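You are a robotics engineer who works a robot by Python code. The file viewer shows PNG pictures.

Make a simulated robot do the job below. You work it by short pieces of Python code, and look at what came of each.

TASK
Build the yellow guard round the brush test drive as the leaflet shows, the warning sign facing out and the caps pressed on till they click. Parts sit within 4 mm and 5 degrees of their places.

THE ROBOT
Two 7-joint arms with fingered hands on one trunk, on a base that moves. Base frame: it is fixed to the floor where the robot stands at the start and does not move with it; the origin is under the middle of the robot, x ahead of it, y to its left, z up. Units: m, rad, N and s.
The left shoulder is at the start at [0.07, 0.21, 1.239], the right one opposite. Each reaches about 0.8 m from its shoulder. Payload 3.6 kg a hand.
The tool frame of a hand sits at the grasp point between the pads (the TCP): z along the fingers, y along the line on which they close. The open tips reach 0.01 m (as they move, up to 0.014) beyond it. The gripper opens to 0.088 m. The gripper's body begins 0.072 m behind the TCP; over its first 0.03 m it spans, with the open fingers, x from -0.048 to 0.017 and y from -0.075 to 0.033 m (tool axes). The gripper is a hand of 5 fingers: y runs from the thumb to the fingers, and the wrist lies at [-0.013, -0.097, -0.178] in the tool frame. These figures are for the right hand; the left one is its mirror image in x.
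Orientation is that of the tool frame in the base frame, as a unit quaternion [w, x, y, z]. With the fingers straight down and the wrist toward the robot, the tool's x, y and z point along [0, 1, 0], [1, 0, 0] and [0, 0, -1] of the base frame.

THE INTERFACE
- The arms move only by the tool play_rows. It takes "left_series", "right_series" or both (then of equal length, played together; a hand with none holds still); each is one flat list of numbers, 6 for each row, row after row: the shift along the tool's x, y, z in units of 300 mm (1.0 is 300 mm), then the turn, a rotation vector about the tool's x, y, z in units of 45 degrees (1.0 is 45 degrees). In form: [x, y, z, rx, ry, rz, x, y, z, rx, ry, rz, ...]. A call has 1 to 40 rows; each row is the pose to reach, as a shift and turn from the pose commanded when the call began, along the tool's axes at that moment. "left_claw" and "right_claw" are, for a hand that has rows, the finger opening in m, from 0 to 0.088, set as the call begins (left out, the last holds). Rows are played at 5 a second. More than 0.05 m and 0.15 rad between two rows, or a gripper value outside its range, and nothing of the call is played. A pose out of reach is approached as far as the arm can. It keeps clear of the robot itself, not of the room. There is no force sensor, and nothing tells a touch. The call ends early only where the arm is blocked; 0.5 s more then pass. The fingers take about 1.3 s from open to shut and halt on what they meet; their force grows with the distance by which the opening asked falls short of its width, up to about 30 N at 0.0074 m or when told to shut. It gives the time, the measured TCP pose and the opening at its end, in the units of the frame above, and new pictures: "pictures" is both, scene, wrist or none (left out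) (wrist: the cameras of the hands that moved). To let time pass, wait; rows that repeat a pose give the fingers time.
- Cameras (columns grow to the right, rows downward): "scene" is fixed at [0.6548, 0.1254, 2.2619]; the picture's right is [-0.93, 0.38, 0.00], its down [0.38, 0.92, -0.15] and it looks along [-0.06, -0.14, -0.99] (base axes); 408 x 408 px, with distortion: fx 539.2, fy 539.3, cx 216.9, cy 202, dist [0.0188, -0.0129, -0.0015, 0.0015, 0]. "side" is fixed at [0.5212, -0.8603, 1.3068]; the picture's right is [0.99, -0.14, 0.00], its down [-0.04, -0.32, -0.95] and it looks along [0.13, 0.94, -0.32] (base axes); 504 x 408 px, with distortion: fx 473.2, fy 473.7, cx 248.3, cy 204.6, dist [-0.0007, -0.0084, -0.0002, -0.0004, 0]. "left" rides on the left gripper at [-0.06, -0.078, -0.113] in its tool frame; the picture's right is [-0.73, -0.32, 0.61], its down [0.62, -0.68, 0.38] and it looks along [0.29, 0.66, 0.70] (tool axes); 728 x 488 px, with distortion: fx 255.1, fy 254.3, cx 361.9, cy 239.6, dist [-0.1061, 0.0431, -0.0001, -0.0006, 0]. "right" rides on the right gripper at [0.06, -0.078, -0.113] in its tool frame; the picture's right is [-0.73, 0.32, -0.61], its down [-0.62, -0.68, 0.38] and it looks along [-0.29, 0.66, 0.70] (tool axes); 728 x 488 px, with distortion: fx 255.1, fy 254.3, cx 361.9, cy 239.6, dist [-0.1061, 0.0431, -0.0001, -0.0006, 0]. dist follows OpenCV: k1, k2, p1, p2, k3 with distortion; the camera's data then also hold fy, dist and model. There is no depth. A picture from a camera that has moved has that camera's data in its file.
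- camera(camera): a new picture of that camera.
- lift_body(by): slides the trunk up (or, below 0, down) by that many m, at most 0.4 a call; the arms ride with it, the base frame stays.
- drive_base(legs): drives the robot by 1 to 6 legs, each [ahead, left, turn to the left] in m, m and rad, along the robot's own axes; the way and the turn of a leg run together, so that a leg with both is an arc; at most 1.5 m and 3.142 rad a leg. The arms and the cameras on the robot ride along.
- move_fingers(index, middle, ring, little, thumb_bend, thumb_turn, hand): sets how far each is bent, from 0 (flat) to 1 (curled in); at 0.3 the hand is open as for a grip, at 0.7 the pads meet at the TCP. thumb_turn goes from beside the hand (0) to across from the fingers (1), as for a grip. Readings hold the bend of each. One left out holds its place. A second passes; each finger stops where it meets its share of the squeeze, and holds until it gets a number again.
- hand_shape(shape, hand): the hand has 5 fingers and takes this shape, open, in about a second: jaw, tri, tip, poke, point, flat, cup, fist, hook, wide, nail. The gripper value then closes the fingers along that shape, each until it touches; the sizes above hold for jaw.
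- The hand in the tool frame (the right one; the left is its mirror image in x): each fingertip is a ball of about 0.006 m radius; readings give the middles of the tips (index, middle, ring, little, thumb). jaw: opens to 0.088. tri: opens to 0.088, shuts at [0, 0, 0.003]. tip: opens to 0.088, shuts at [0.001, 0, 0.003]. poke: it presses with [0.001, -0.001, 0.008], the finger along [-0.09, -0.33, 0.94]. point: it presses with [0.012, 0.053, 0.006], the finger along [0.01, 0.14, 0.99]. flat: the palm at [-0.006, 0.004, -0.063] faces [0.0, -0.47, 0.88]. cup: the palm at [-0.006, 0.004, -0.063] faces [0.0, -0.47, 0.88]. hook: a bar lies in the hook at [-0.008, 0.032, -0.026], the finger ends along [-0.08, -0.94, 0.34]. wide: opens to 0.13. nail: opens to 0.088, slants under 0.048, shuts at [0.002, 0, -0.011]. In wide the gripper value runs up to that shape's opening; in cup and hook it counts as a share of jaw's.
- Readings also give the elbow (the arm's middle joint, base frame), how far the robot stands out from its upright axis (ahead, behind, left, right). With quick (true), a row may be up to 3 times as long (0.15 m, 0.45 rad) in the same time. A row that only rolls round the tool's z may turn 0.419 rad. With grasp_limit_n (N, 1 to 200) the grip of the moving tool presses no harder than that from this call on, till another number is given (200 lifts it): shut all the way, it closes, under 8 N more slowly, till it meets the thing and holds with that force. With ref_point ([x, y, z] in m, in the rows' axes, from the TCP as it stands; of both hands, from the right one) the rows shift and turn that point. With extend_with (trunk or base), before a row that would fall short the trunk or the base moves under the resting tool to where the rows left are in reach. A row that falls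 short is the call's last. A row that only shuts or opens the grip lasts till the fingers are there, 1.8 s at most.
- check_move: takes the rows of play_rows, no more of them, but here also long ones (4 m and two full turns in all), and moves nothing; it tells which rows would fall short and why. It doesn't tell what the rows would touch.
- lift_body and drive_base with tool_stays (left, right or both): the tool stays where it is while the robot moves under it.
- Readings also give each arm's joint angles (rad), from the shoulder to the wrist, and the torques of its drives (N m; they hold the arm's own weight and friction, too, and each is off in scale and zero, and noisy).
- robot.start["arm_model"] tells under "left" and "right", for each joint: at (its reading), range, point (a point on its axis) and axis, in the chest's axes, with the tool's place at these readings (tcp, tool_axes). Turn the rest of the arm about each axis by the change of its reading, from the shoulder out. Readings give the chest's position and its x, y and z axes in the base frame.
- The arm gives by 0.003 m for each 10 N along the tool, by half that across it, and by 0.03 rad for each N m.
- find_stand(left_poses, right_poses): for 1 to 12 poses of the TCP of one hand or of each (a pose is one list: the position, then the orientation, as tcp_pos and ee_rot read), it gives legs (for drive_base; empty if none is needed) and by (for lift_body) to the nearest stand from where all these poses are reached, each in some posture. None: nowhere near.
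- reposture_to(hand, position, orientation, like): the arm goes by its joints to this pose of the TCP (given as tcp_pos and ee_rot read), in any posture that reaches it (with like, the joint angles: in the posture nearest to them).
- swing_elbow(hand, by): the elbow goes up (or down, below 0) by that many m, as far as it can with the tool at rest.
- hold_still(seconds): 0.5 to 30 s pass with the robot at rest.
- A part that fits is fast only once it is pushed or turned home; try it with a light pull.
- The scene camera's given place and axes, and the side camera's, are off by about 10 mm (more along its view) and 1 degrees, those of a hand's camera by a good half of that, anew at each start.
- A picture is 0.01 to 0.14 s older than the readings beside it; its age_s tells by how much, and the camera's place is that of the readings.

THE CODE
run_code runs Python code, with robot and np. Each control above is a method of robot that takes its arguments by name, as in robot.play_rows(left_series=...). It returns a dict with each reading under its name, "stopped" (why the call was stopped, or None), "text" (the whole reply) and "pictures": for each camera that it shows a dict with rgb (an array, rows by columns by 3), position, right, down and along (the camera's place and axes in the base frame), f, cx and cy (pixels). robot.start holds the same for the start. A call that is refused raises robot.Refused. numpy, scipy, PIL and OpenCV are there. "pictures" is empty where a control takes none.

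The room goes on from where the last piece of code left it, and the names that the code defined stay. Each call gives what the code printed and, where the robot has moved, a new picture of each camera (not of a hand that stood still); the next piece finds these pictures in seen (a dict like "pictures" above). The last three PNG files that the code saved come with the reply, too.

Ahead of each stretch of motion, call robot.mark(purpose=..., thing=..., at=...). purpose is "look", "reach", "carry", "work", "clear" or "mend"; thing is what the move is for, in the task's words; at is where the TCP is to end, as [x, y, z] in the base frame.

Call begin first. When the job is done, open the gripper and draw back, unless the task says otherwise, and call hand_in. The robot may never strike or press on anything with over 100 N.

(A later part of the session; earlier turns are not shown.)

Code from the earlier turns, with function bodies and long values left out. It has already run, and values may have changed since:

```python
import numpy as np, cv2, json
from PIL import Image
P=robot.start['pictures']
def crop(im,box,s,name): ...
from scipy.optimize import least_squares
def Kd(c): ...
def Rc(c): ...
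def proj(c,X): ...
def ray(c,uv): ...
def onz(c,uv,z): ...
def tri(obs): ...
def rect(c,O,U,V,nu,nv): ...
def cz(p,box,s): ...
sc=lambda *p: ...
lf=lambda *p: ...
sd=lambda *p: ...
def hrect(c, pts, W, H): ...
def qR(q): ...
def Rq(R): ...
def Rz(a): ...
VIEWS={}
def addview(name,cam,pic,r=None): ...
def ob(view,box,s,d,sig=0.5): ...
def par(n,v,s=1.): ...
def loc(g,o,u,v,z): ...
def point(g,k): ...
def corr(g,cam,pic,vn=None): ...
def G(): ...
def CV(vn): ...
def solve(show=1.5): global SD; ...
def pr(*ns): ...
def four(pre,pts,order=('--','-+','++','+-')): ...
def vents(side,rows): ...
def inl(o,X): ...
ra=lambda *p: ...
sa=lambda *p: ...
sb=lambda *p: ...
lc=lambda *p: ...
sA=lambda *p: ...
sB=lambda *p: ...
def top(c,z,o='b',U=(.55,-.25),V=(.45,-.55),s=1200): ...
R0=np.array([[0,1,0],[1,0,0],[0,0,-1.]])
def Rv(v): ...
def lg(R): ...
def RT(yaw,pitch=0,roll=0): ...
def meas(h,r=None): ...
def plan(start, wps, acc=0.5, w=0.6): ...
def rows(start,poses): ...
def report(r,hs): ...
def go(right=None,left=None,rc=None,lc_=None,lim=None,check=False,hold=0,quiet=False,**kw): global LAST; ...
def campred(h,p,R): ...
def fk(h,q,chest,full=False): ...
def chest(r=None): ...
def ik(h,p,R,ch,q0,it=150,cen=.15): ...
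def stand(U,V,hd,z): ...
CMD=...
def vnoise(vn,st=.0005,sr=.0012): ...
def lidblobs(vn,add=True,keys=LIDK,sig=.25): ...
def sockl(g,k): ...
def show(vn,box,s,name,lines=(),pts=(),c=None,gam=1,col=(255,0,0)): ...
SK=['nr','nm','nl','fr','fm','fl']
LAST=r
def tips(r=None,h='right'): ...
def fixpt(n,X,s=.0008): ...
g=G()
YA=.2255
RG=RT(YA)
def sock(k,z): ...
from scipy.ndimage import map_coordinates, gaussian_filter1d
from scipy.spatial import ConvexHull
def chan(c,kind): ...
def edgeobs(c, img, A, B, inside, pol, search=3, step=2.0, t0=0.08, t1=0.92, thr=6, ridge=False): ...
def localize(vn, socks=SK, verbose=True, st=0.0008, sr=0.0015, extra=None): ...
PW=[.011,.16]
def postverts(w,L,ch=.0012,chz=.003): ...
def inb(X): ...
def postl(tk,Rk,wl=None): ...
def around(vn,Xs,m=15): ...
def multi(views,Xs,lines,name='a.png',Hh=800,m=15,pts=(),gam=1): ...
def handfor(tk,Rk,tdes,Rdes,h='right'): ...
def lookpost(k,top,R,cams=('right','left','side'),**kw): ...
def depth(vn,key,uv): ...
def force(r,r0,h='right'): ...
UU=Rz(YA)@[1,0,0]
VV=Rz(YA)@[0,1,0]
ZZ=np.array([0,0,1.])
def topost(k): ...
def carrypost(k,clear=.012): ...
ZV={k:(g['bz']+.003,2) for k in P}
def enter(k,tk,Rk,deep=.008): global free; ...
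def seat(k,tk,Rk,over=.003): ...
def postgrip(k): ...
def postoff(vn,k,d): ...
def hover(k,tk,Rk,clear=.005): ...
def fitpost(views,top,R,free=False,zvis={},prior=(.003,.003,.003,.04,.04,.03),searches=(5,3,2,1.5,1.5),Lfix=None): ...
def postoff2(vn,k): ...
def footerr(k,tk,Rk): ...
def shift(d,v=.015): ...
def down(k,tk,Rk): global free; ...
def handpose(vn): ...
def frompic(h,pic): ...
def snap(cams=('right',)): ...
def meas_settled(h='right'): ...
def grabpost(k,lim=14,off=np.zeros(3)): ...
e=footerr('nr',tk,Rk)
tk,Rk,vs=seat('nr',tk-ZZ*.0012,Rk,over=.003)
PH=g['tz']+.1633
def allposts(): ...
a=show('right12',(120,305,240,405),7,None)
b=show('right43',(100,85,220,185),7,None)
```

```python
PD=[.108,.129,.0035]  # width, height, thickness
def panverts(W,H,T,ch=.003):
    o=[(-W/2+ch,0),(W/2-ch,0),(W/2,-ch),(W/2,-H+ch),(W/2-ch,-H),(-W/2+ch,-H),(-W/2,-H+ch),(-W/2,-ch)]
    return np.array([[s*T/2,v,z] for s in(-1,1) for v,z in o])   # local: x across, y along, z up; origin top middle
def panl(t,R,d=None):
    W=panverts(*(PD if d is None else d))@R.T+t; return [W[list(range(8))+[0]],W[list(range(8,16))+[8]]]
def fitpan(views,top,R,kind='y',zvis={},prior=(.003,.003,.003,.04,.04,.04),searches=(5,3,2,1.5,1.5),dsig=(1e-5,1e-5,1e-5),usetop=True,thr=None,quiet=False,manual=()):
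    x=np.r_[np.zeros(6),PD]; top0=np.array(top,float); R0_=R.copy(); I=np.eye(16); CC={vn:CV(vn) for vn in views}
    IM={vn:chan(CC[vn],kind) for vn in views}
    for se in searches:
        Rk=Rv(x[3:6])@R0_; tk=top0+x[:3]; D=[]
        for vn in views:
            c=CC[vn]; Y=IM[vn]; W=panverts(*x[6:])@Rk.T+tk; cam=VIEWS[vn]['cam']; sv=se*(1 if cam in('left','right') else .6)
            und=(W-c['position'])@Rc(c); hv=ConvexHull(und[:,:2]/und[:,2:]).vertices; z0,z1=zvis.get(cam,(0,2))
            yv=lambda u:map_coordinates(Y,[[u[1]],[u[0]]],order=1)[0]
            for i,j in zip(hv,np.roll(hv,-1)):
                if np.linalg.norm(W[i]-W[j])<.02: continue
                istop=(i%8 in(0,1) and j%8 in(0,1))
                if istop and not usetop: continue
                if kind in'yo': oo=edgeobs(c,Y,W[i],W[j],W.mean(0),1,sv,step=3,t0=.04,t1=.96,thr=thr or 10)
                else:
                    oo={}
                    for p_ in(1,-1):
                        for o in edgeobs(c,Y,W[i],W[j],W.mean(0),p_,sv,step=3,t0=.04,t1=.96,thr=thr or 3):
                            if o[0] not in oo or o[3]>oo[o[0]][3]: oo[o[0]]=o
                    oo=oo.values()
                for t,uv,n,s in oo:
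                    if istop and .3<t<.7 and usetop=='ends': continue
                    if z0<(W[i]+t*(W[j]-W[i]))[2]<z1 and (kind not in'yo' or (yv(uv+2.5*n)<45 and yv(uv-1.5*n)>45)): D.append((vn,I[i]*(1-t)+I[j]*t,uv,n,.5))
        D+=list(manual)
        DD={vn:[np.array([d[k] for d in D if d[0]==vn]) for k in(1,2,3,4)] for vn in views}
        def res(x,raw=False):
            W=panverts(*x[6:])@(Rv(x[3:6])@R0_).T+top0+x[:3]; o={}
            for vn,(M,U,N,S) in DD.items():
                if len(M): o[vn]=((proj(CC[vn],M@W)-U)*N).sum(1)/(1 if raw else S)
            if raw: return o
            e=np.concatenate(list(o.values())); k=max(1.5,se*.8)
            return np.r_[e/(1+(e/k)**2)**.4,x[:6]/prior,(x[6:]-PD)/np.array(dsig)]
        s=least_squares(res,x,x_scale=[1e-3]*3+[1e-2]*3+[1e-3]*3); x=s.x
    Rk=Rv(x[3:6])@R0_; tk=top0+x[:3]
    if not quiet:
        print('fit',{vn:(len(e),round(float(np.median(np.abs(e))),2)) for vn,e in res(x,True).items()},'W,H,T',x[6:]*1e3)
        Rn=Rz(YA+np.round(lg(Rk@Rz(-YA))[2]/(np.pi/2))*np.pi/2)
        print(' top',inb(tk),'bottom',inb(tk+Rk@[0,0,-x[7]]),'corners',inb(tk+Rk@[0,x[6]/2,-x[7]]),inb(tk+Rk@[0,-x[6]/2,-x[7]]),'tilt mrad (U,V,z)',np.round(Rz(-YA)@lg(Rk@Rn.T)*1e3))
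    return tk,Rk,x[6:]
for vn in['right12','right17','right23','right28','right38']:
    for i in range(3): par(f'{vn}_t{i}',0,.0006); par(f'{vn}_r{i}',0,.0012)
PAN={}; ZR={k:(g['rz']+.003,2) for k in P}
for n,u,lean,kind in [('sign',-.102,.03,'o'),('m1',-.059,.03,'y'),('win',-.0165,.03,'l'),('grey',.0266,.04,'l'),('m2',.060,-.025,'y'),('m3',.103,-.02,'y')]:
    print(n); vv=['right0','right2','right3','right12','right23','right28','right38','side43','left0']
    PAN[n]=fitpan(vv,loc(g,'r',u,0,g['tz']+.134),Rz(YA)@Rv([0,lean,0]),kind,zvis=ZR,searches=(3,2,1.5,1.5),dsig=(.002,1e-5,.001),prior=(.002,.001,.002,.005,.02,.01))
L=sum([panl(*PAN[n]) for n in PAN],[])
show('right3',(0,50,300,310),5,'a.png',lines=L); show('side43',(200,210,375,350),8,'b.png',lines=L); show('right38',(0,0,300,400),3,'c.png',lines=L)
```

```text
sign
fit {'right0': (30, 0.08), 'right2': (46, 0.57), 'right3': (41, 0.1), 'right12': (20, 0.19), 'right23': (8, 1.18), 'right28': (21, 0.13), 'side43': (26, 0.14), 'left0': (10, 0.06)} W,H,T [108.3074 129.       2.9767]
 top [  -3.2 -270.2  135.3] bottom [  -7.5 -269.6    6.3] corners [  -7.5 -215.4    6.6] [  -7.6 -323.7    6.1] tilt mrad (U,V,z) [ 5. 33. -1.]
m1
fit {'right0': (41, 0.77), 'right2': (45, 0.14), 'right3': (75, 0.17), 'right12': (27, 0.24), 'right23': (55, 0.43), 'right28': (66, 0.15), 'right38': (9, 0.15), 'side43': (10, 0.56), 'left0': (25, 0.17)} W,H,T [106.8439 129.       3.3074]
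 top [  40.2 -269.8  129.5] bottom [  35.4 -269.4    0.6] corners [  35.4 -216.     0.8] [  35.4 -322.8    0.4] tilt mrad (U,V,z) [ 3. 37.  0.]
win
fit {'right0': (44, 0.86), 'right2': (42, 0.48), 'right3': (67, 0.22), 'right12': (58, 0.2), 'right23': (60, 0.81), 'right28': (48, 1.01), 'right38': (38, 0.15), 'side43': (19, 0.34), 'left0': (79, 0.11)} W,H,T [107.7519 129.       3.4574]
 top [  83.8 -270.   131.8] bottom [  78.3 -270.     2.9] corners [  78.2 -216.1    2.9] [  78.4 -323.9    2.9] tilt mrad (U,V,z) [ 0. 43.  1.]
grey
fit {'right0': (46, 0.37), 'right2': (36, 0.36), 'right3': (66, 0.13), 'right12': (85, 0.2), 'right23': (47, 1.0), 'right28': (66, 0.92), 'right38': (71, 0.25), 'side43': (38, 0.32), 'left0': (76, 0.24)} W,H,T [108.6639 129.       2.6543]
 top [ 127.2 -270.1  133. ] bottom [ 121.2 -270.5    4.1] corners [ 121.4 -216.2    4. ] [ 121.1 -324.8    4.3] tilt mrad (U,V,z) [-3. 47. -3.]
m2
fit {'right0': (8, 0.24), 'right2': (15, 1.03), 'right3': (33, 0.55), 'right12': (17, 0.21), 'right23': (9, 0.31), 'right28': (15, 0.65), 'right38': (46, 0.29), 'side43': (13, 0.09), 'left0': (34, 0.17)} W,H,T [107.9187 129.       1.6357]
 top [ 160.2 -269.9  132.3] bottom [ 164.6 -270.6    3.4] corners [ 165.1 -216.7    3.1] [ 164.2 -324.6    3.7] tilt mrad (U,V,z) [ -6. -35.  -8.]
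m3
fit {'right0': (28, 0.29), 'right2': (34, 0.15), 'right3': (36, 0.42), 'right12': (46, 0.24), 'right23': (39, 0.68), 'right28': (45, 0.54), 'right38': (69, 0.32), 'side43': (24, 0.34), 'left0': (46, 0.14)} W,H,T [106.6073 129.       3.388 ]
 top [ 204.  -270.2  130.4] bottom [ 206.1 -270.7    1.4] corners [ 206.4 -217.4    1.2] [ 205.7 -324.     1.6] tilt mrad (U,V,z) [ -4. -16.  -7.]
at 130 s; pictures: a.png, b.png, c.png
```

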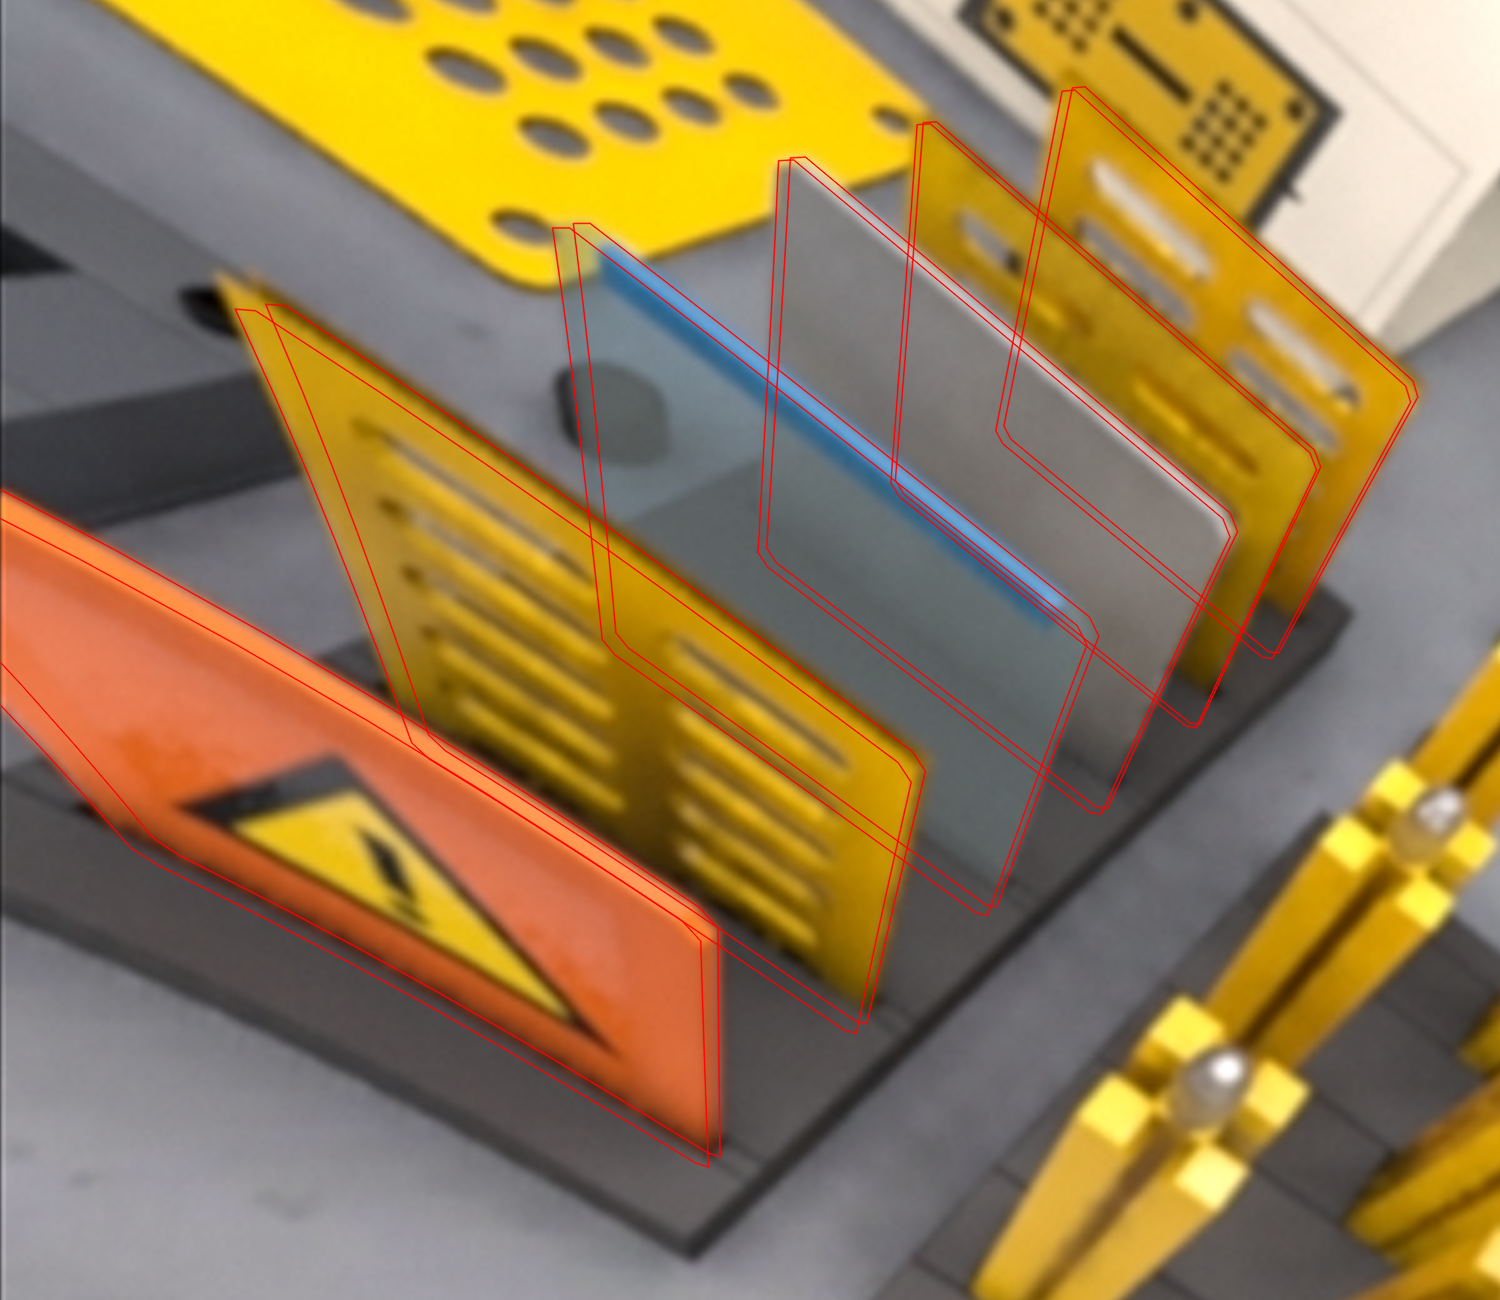

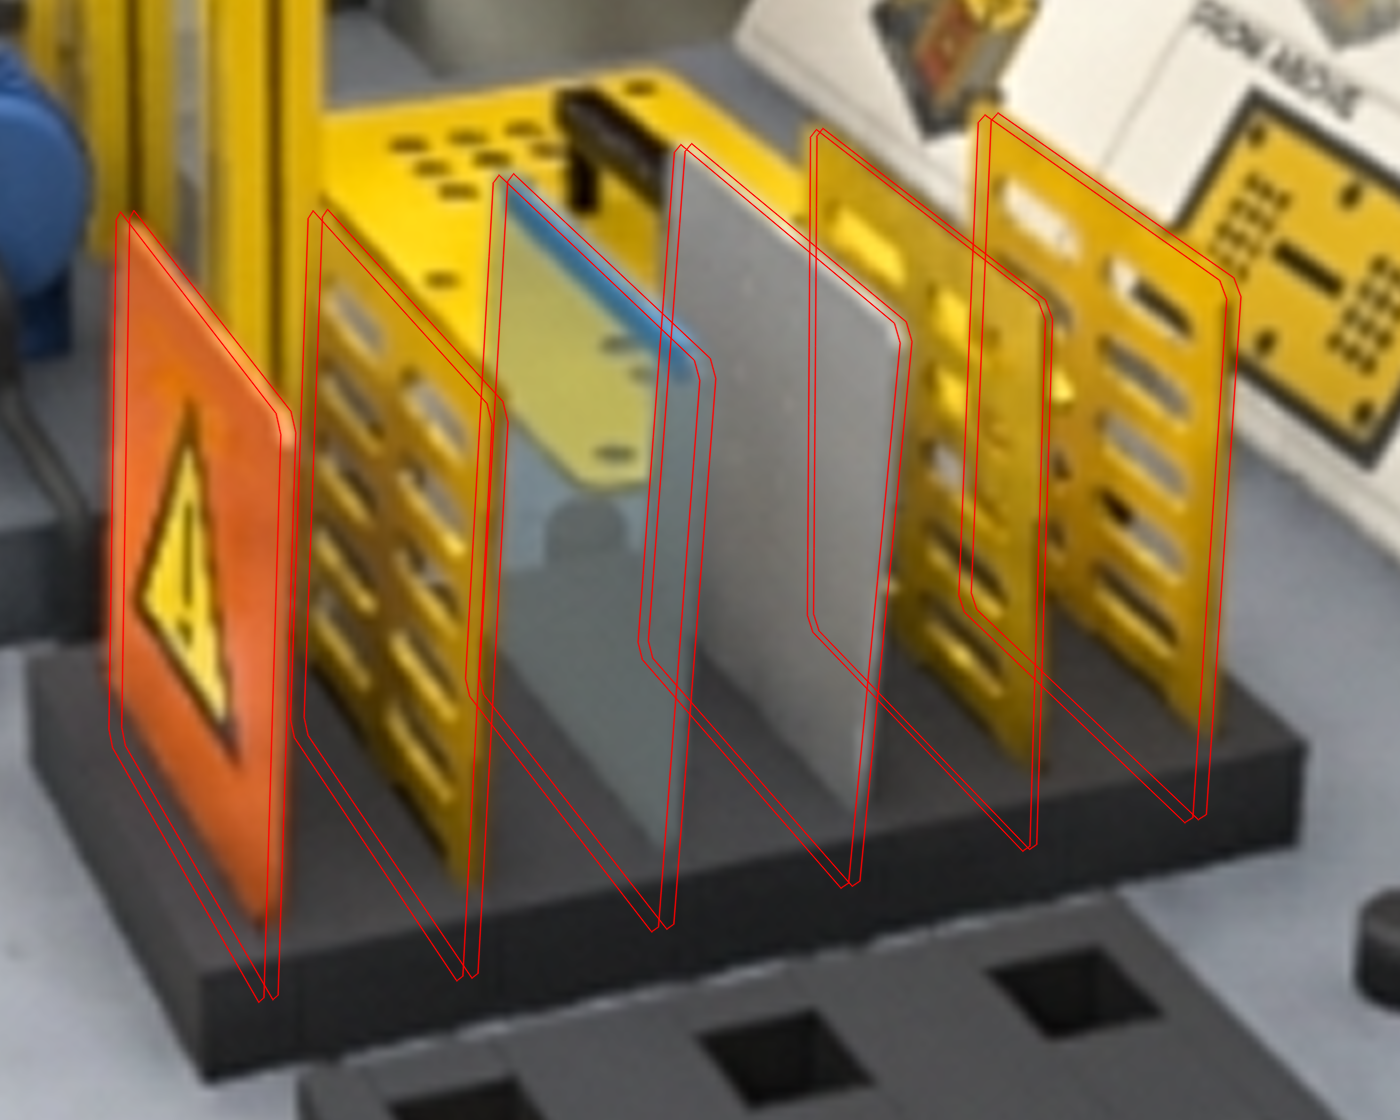

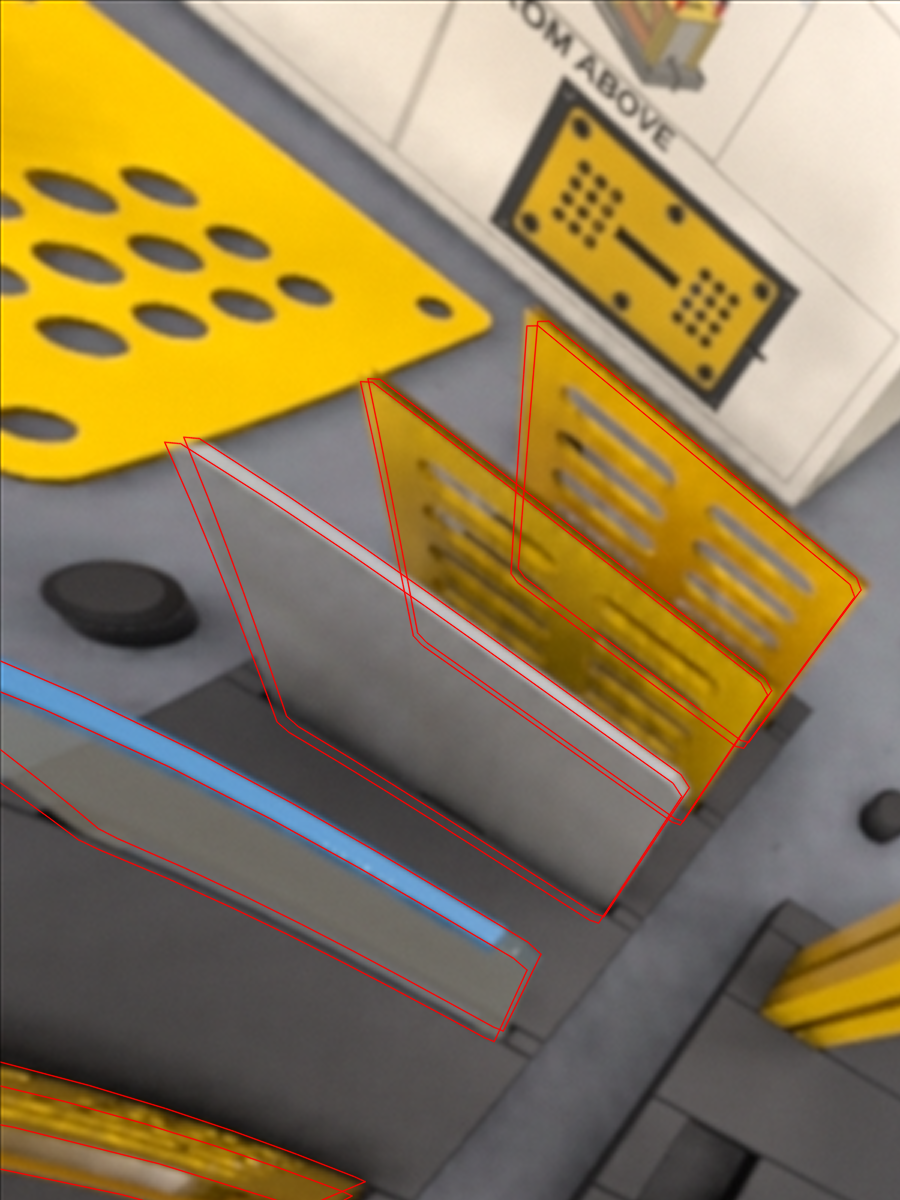

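```python
def B(u,v,z): return loc(g,'b',u,v,g['tz']+z)
SLOT=dict(sign=-.0065,m1=.036,win=.0785,grey=.1215,m2=.164,m3=.2065)
NAME=dict(sign='warning sign',m1='mesh panel',m2='mesh panel',m3='mesh panel',win='window panel',grey='grey cable panel')
def pangrip(n): return B(.5*(SLOT[n]+inl('b',PAN[n][0])[0])+.0015,-.270,.133-.0095)
def topan(n,via=()):
    p0,R_=CMD['right']; pg=pangrip(n)
    robot.mark(purpose='reach',thing=NAME[n],at=pg.tolist())
    w=[(np.r_[p0[:2],1.085],R_,.12,.035)]+list(via)+[(np.r_[pg[:2],1.075],RG,.22,.03),(pg+ZZ*.04,RG,.1)]
    r=go(right=w,check=True)
    if 'every row is in reach' not in r['text']: return
    r=go(right=w); vs=snap(('right',))
    t,R,d=PAN[n]; show(vs[0],around(vs[0],panl(t,R)[0],25),4,'a.png',lines=panl(B(*inl('b',t)[:2],.133),R)); return vs
vs=topan('m3')
```

```text
15 rows every row is in reach
right fingertips at the last pose, as now bent (base frame): [[0.82, -0.098, 1.012], [0.822, -0.112, 1.012], [0.783, -0.135, 1.062], [0.784, -0.144, 1.067], [0.745, -0.123, 1.013]]
right pos [ 0.7841 -0.1143  1.0158] err mm [ 0.1 -0.5  0.7] rot err mrad [-3.1  2.5 -0.1] gap 0.064 q [1.696, 0.668, -2.023, 1.033, 1.597, -0.695, 0.419] tq [14.71, -0.87, 4.12, -1.19, -0.09, 0.45, 0.14]
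t 133.2 stopped None chest [0.0373, 0.0502, 1.242]
views ['right44']
at 133 s; pictures: scene, right, side, a.png
```

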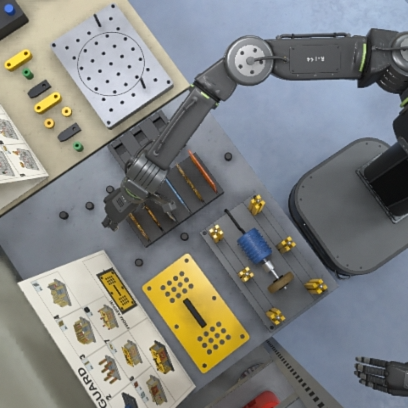

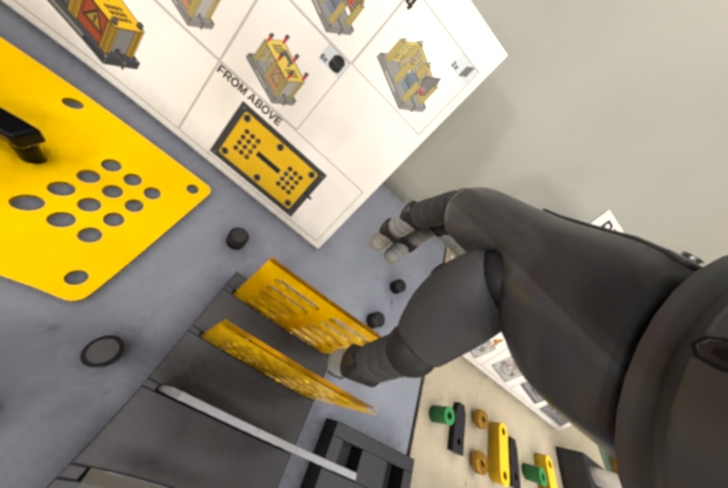

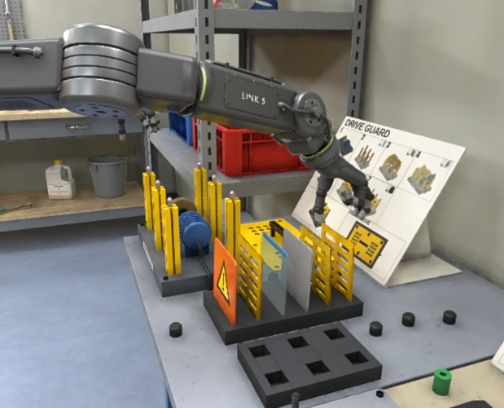

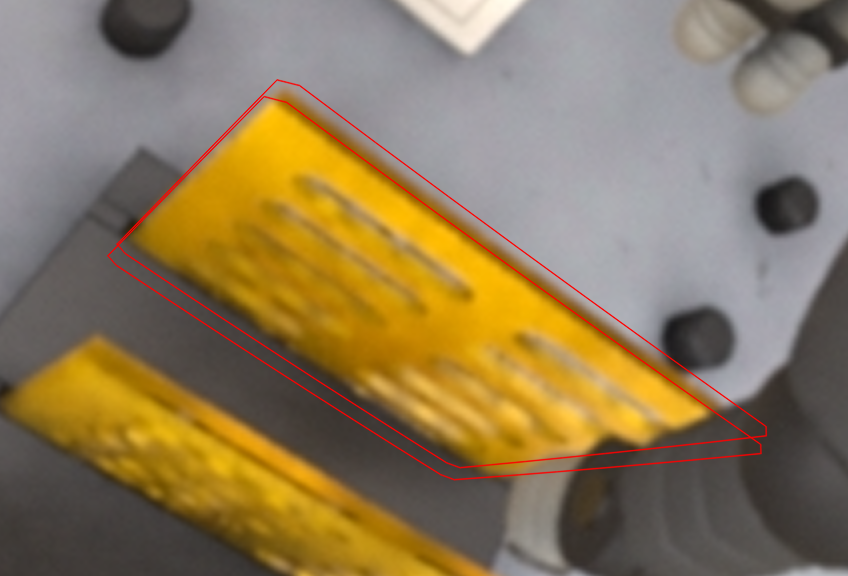

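```python
BAY=dict(bl=(.06,.06,0),br=(.06,-.06,0),le=(0,.12,np.pi/2),re=(0,-.12,np.pi/2),fl=(-.06,.06,0),fr=(-.06,-.06,0))
def bay(k,zb): u,v,a=BAY[k]; return B(u,v,0)*[1,1,0]+ZZ*(zb+PD[1]),Rz(YA+a)   # top middle when the bottom edge is at zb
def grabpan(n,lim=16,off=np.zeros(3),op=.026):
    pg=pangrip(n)+off; e=meas_settled()[0]-CMD['right'][0]; e[2]=0; pc=pg-.5*e
    r=go(right=[(pc+[0,0,.032],RG,.03,.005),(pc,RG,.05)],rc=op)
    r=go(right=[(pc,RG,.02)],rc=0.,lim=lim); print(r['right_fingertips'])
    print('off target mm (U,V,z)',np.round(Rz(-YA)@(meas('right')[0]-pg)*1e3,1))
    vs=snap(('right','side')); a=show(vs[0],(230,190,450,420),4,None); b=show(vs[1],(200,130,390,360),4,None); Image.fromarray(np.hstack([a,b])).save('c.png')
PINH={'t':np.array([0,-.002,-.0095]),'R':R0.T}
def postedges(keys=SK):
    def f(c,se):
        Y=chan(c,'y'); out=[]; yv=lambda u:map_coordinates(Y,[[u[1]],[u[0]]],order=1)[0]
        for k in keys:
            W=postverts(*PW)@Rz(YA).T+sock(k,PH); W[4:,2]=g['bz']; W=W[:8]; und=(W-c['position'])@Rc(c)
            if und[:,2].min()<.03: continue
            hv=ConvexHull(und[:,:2]/und[:,2:]).vertices
            for i,j in zip(hv,np.roll(hv,-1)):
                if abs(i-j)==4:
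                    for t,uv,n,s in edgeobs(c,Y,W[i],W[j],W.mean(0),1,min(se,2),step=6,thr=14):
                        if yv(uv+2.5*n)<40 and yv(uv-2*n)>60: out.append((W[i]+t*(W[j]-W[i]),uv,n,.8))
        return out
    return f
def lookpan(k,top,R,kind='y',cams=('right','left','side'),use=None,**kw):
    vs=snap(cams)
    for vn in vs:
        if VIEWS[vn]['cam'] in('right','left'): localize(vn,socks=[],extra=postedges())
    tk,Rk,d=fitpan([v for v in vs if use is None or VIEWS[v]['cam'] in use],top,R,kind,**kw)
    drawpan(k,vs,tk,Rk,d); return tk,Rk,vs
def drawpan(k,vs,tk,Rk,d=None):
    L=panl(tk,Rk,d); t0,R_=bay(k,PH-.02); pts=list(L[0])+list(panl(t0,R_)[0][4:6])
    show(vs[0],around(vs[0],pts,22),5,'a.png',lines=L+allposts())
    multi(vs[1:],pts,L+allposts(),'b.png',m=18,Hh=800)
def carrypan(k,kind='y',**kw):
    p0,R_=CMD['right']; top,Rp=bay(k,PH+.024); Rn=Rp@PINH['R'].T; pt=top-Rn@PINH['t']
    w=[(p0+[0,0,.03],R_,.05,.01),(np.r_[p0[:2],1.185],R_,.18,.04),(np.r_[pt[:2],1.185],Rn,.2,.02),(pt,Rn,.08)]
    r=go(right=w,check=True)
    if 'every row is in reach' not in r['text']: return
    robot.mark(purpose='carry',thing=CUR[0],at=(pt-ZZ*(PH+.024-g['bz'])).tolist())
    r=go(right=w); print(r['right_fingertips']); p,R=meas('right')
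    return lookpan(k,p+R@PINH['t'],R@PINH['R'],kind,searches=(12,9,6,4,2,1.5),**kw)
CUR=['mesh panel']
grabpan('m3',off=-.0005*UU)
if LAST['right_finger_gap']<.008: tk,Rk,vs=carrypan('bl',dsig=(.001,.003,1e-5))
```

```text
right pos [ 0.7839 -0.114   0.9747] err mm [ 0.2 -0.3 -0.4] rot err mrad [-3.1  2.5 -0.1] gap 0.0271 q [1.613, 0.646, -2.016, 0.993, 1.567, -0.63, 0.433] tq [14.83, -0.48, 3.87, -1.22, -0.09, 0.47, 0.15]
t 134.9 stopped None chest [0.0375, 0.0502, 1.242]
right pos [ 0.7844 -0.1139  0.9743] err mm [ 0.7 -0.2 -0.8] rot err mrad [-3.1  2.5 -0.1] gap 0.0001 q [1.611, 0.646, -2.014, 0.991, 1.567, -0.628, 0.431] tq [16.24, -0.06, 4.38, -1.11, 0.03, 0.37, 0.1]
t 137.2 stopped None chest [0.0377, 0.0502, 1.242]
[[0.0064, 0.0024, 0.0027], [-0.0079, 0.0023, 0.0035], [-0.0204, -0.0065, -0.0513], [-0.0295, -0.0068, -0.0564], [0.0007, -0.0079, 0.0023]]
off target mm (U,V,z) [ 0.9 -0.2 -0.8]
views ['right45', 'side45']
20 rows every row is in reach
right fingertips at the last pose, as now bent (base frame): [[0.57, 0.182, 1.156], [0.573, 0.168, 1.156], [0.568, 0.154, 1.21], [0.569, 0.145, 1.215], [0.561, 0.174, 1.157]]
right pos [0.5696 0.175  1.1586] err mm [ 0.4 -0.5  0.2] rot err mrad [-3.1  2.5 -0.1] gap 0.0001 q [2.149, 0.237, -1.977, 1.662, 1.459, -1.14, 1.436] tq [12.83, 1.06, 4.4, -2.48, -0.5, 0.15, 0.1]
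t 142.5 stopped None chest [0.0365, 0.0506, 1.2426]
[[0.0046, 0.0041, 0.0046], [-0.0079, 0.0023, 0.0035], [-0.0207, -0.0037, -0.0555], [-0.0304, -0.0051, -0.0605], [0.0009, -0.0072, 0.0017]]
views ['right46', 'left46', 'side46']
right46 edges 0 other 57 med px 0.18 corr [-0.9  0.6 -0.4 -1.2 -0.8 -0.1]
left46 edges 0 other 111 med px 0.11 corr [-0.   0.4 -0.7 -1.3 -0.7 -0.4]
fit {'right46': (68, 0.14), 'left46': (94, 0.13), 'side46': (28, 0.29)} W,H,T [105.437  129.3491   3.4993]
 top [ 58.8  57.8 317.6] bottom [ 43.5  55.9 189.2] corners [ 50.4 108.2 187.6] [ 36.7   3.7 190.8] tilt mrad (U,V,z) [ -22.  117. -133.]
at 143 s; pictures: scene, right, side, c.png, a.png, b.png
```

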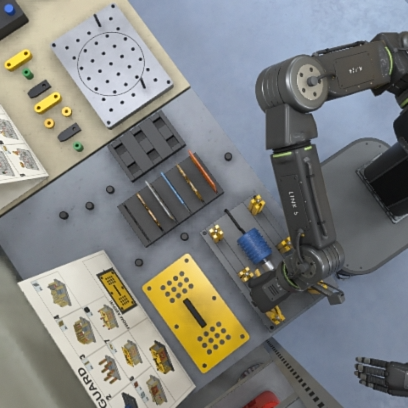

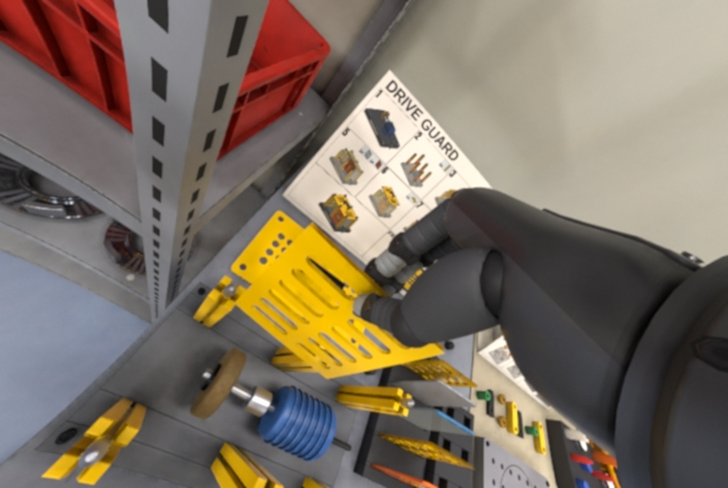

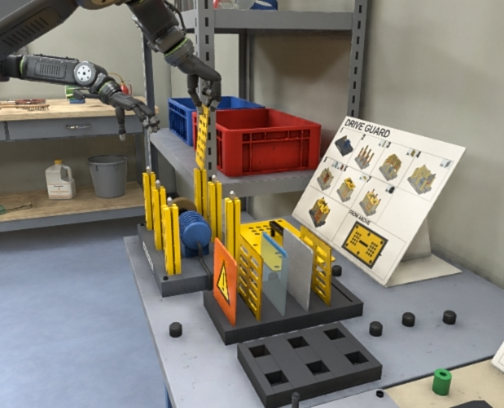

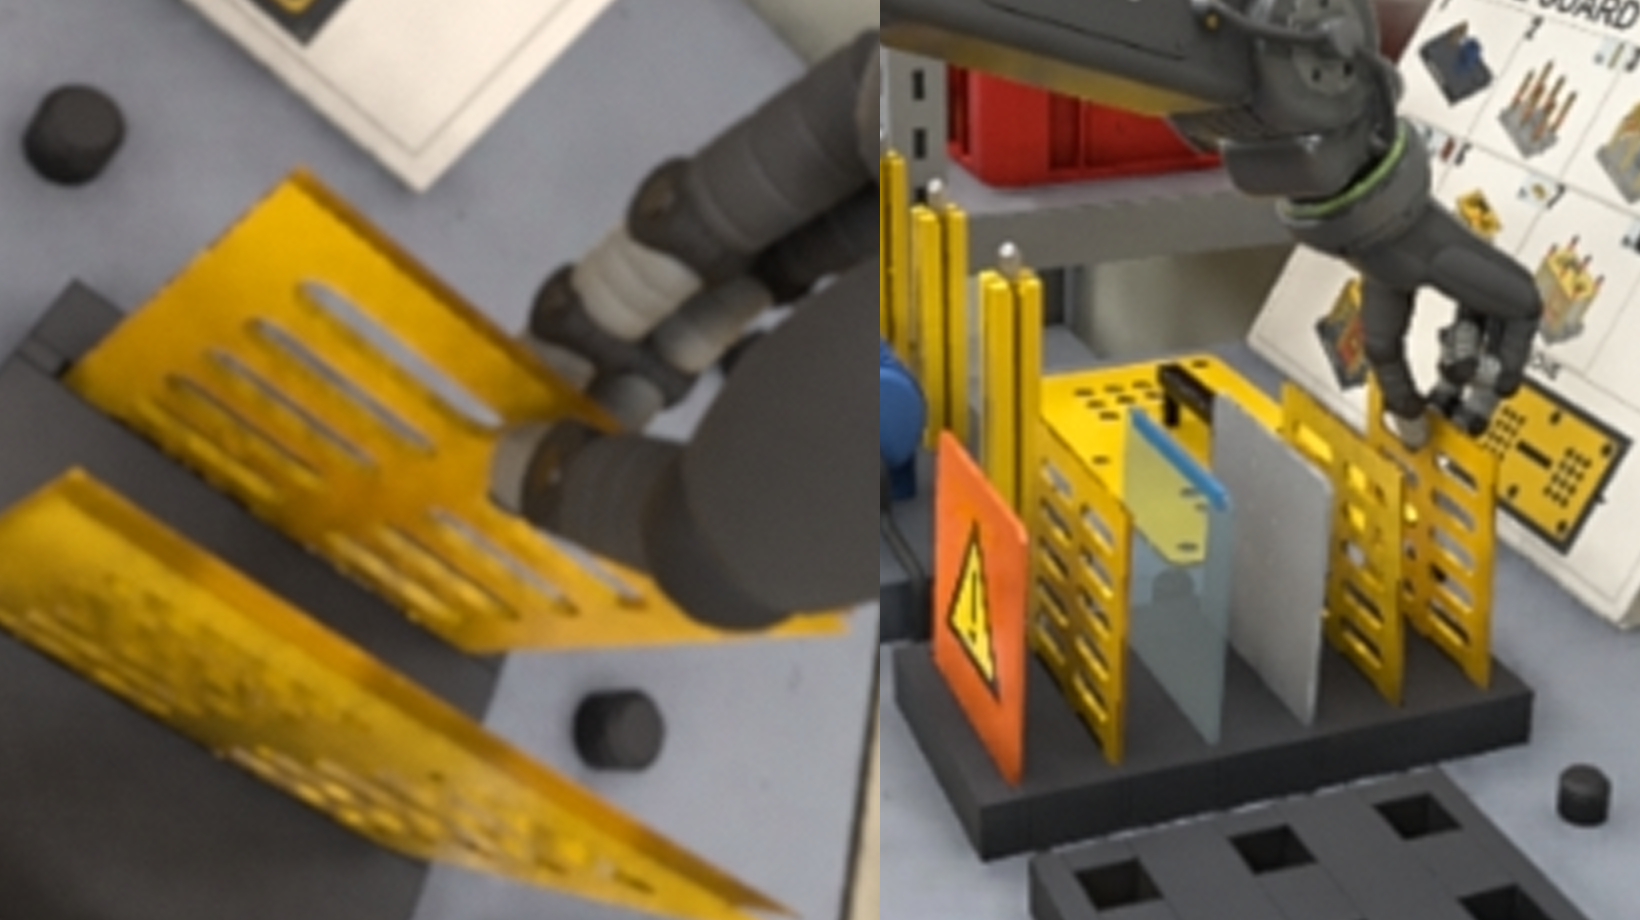

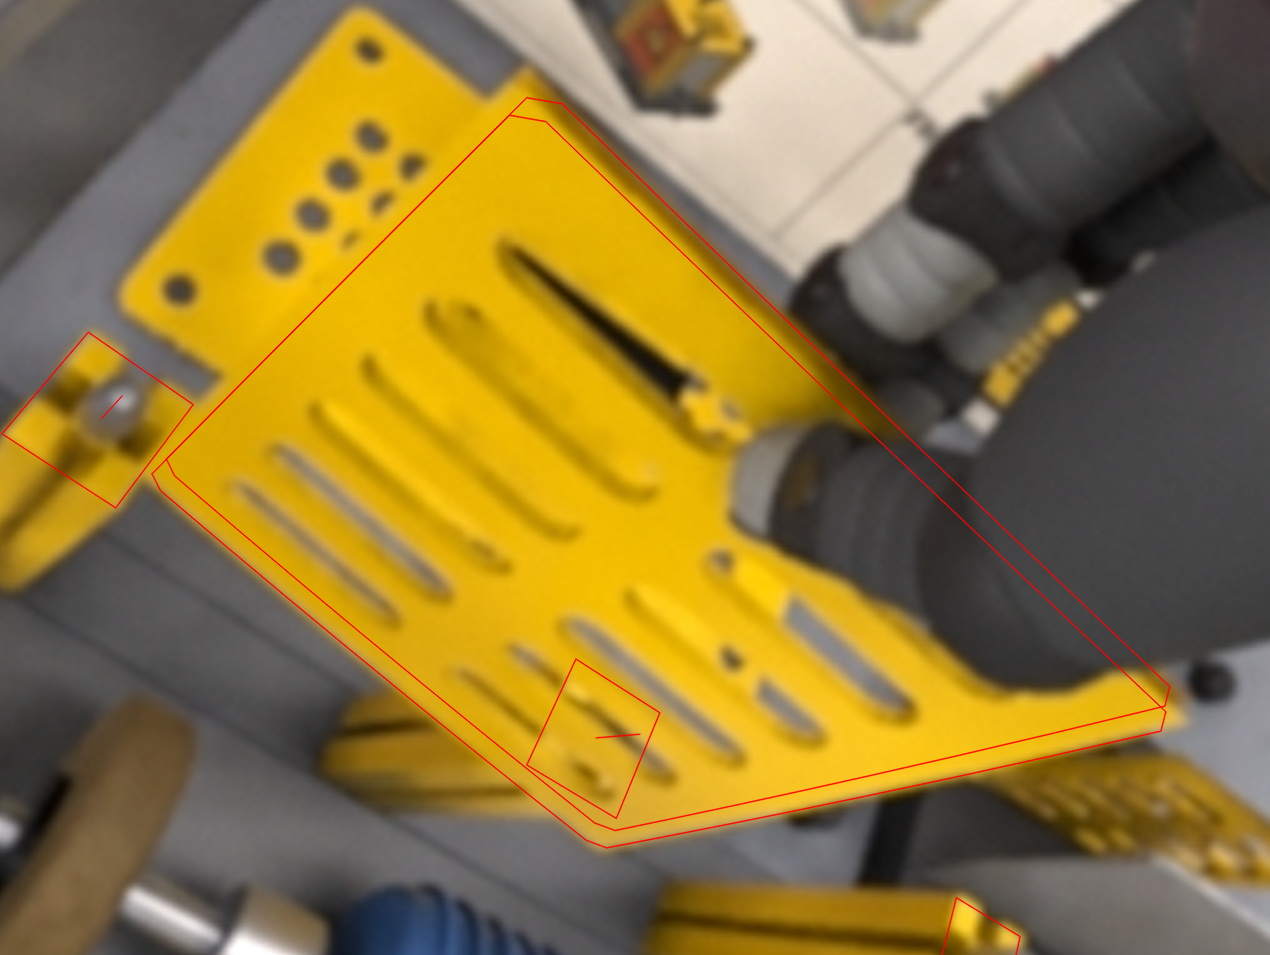

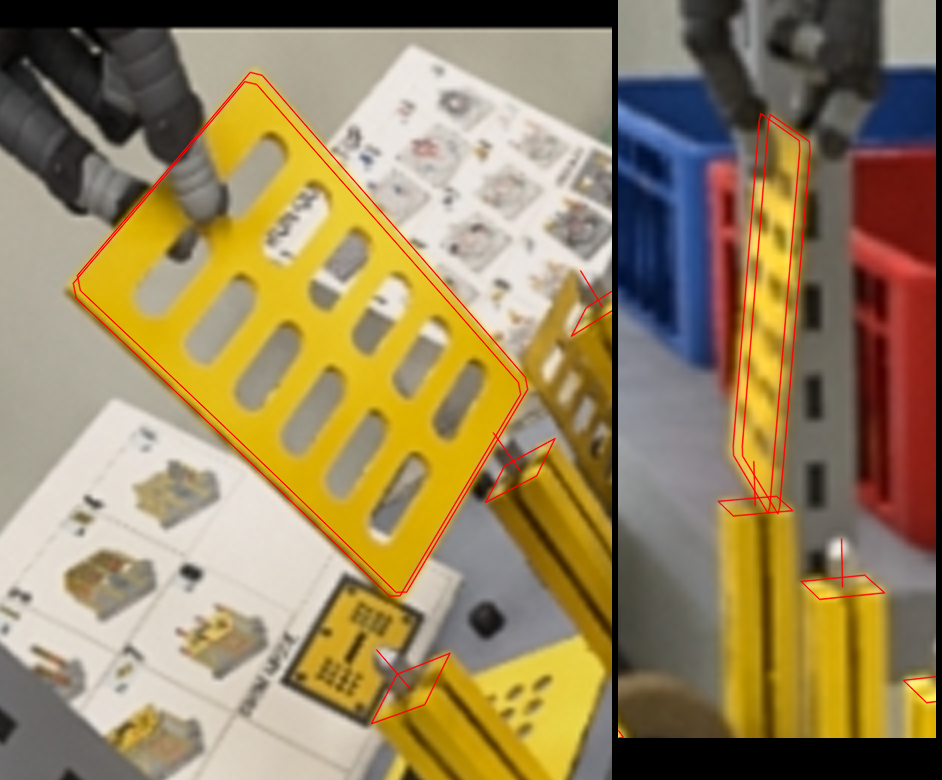

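```python
PD[:]=[.106,.129,.0035]
def hoverpan(k,tk,Rk,zb,kind='y',v=.04,**kw):
    top,Rp=bay(k,zb); pn,Rn=handfor(tk,Rk,top,Rp)
    r=go(right=[(pn,Rn,v)]); print(r['right_fingertips'][:2],r['right_fingertips'][4])
    return lookpan(k,top,Rp,kind,**kw)
tk,Rk,vs=hoverpan('bl',tk,Rk,PH+.021,dsig=(.001,.002,1e-5),searches=(8,6,4,2,1.5))
```

```text
right pos [0.5697 0.1795 1.1558] err mm [-0.9  0.7  1.2] rot err mrad [-1.  -2.5  1.7] gap 0.0001 q [2.162, 0.288, -2.012, 1.772, 1.29, -1.009, 1.473] tq [12.84, 0.8, 4.4, -2.15, -0.59, 0.17, 0.08]
t 143.5 stopped None chest [0.0369, 0.0513, 1.241]
[[0.0049, 0.0037, 0.0042], [-0.0079, 0.0023, 0.0035]] [0.0009, -0.0072, 0.0017]
views ['right47', 'left47', 'side47']
right47 edges 0 other 67 med px 0.30 corr [-2.2 -0.9 -0.9  0.6 -2.9  0.8]
left47 edges 0 other 115 med px 0.11 corr [ 0.1  0.4 -0.8 -1.2 -0.9 -0.6]
fit {'right47': (63, 0.1), 'left47': (84, 0.14), 'side47': (26, 0.37)} W,H,T [104.321  129.2509   3.4993]
 top [ 60.7  59.7 314. ] bottom [ 59.2  59.6 184.8] corners [ 58.9 111.8 184.7] [ 59.4   7.4 184.8] tilt mrad (U,V,z) [-1. 12.  4.]
at 144 s; pictures: scene, right, side, a.png, b.png
```

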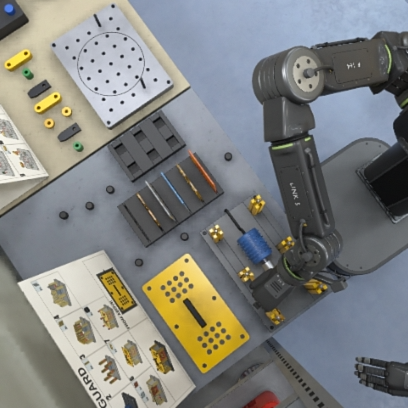

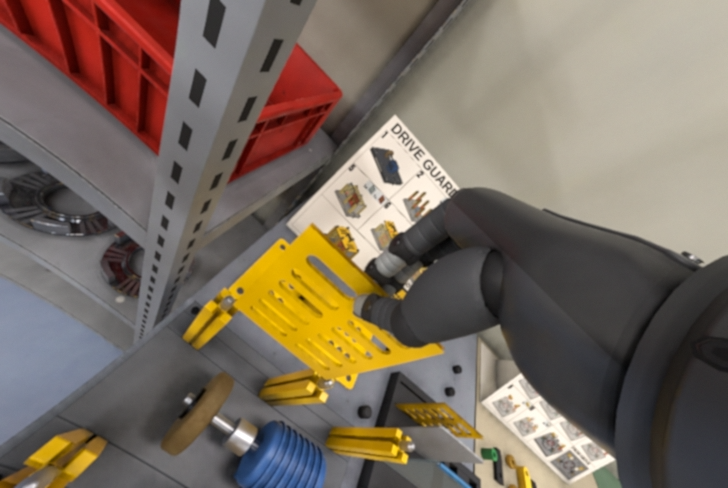

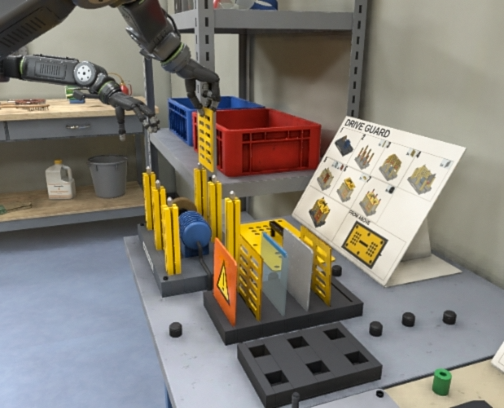

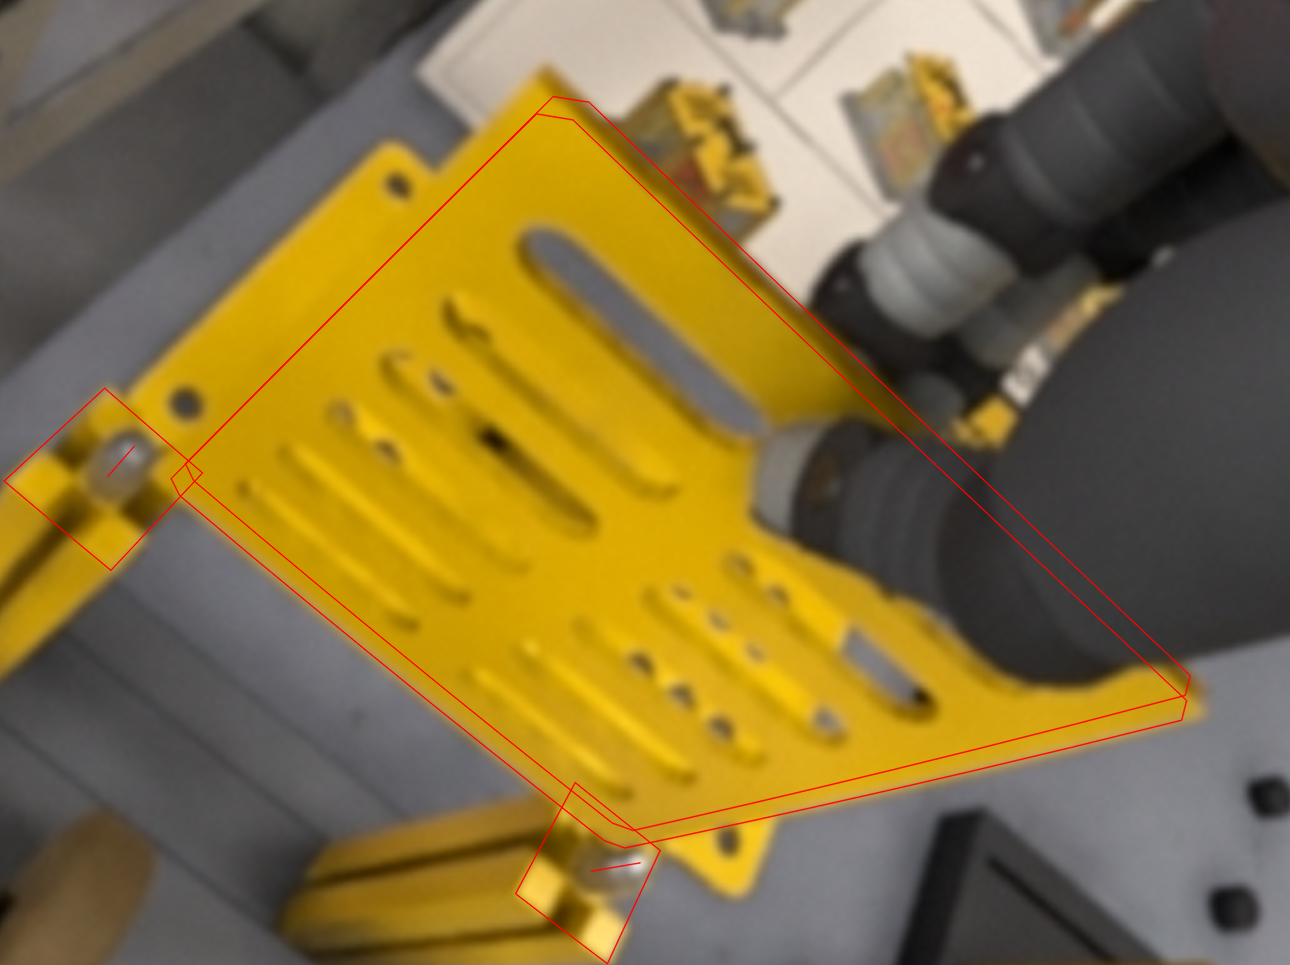

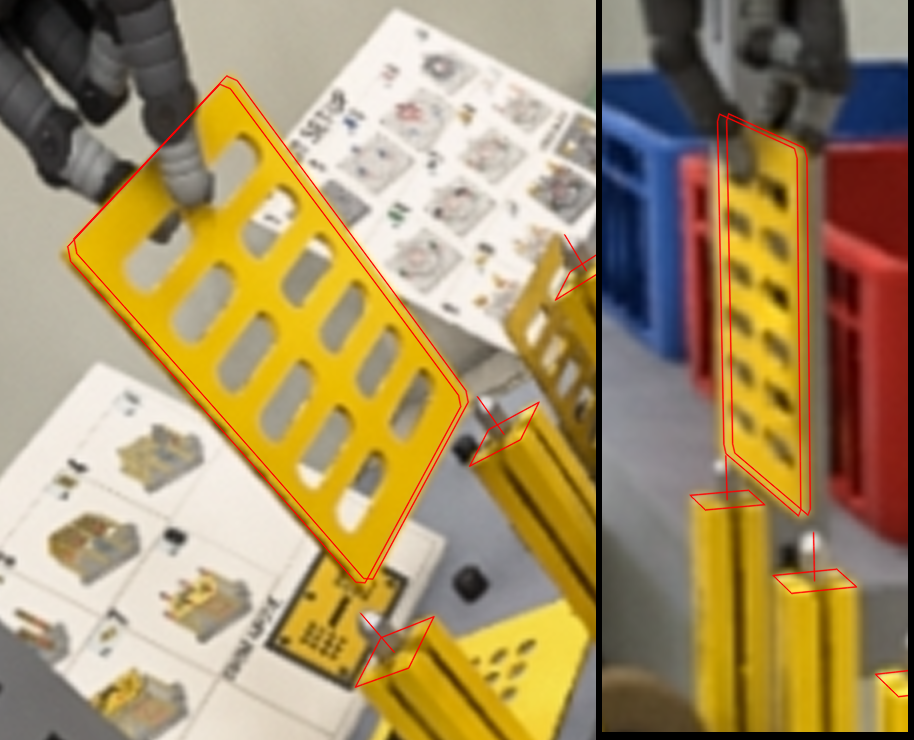

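```python
PD[:]=[.107,.129,1e-4]
t_,R_,d=fitpan(vs,tk-.0017*UU,Rk,'y',dsig=(.003,.003,1e-6),searches=(3,2,1.5,1.5))
t_,R_,d=fitpan(['right46','left46','side46'],B(.057,.0578,.3176),Rv(Rz(YA)@[-.022,.117,-.133])@Rz(YA),'y',dsig=(.003,.003,1e-6),searches=(3,2,1.5,1.5))
tk,Rk,d=fitpan(vs[:2],tk-.0017*UU,Rk,'y',dsig=(.003,.003,1e-6),searches=(3,2,1.5,1.5))
drawpan('bl',vs,tk,Rk,d)
```

```text
fit {'right47': (66, 0.12), 'left47': (86, 0.12), 'side47': (28, 0.23)} W,H,T [109.6225 129.6815   0.1   ]
 top [ 60.8  59.7 314.1] bottom [ 57.7  60.7 184.4] corners [ 56.9 115.5 184.9] [ 58.6   5.9 184. ] tilt mrad (U,V,z) [ 9. 24. 15.]
fit {'right46': (52, 0.16), 'left46': (95, 0.11), 'side46': (28, 0.19)} W,H,T [110.2204 129.9869   0.1   ]
 top [ 58.9  57.3 317.9] bottom [ 42.5  56.4 188.9] corners [ 48.9 111.1 187.7] [ 36.1   1.7 190.1] tilt mrad (U,V,z) [ -14.  126. -117.]
fit {'right47': (66, 0.09), 'left47': (86, 0.12)} W,H,T [109.144 129.509   0.1  ]
 top [ 60.6  59.9 314.1] bottom [ 57.6  61.  184.6] corners [ 57.  115.5 185.1] [ 58.2   6.4 184.1] tilt mrad (U,V,z) [ 9. 23. 12.]
at 144 s; pictures: a.png, b.png
```

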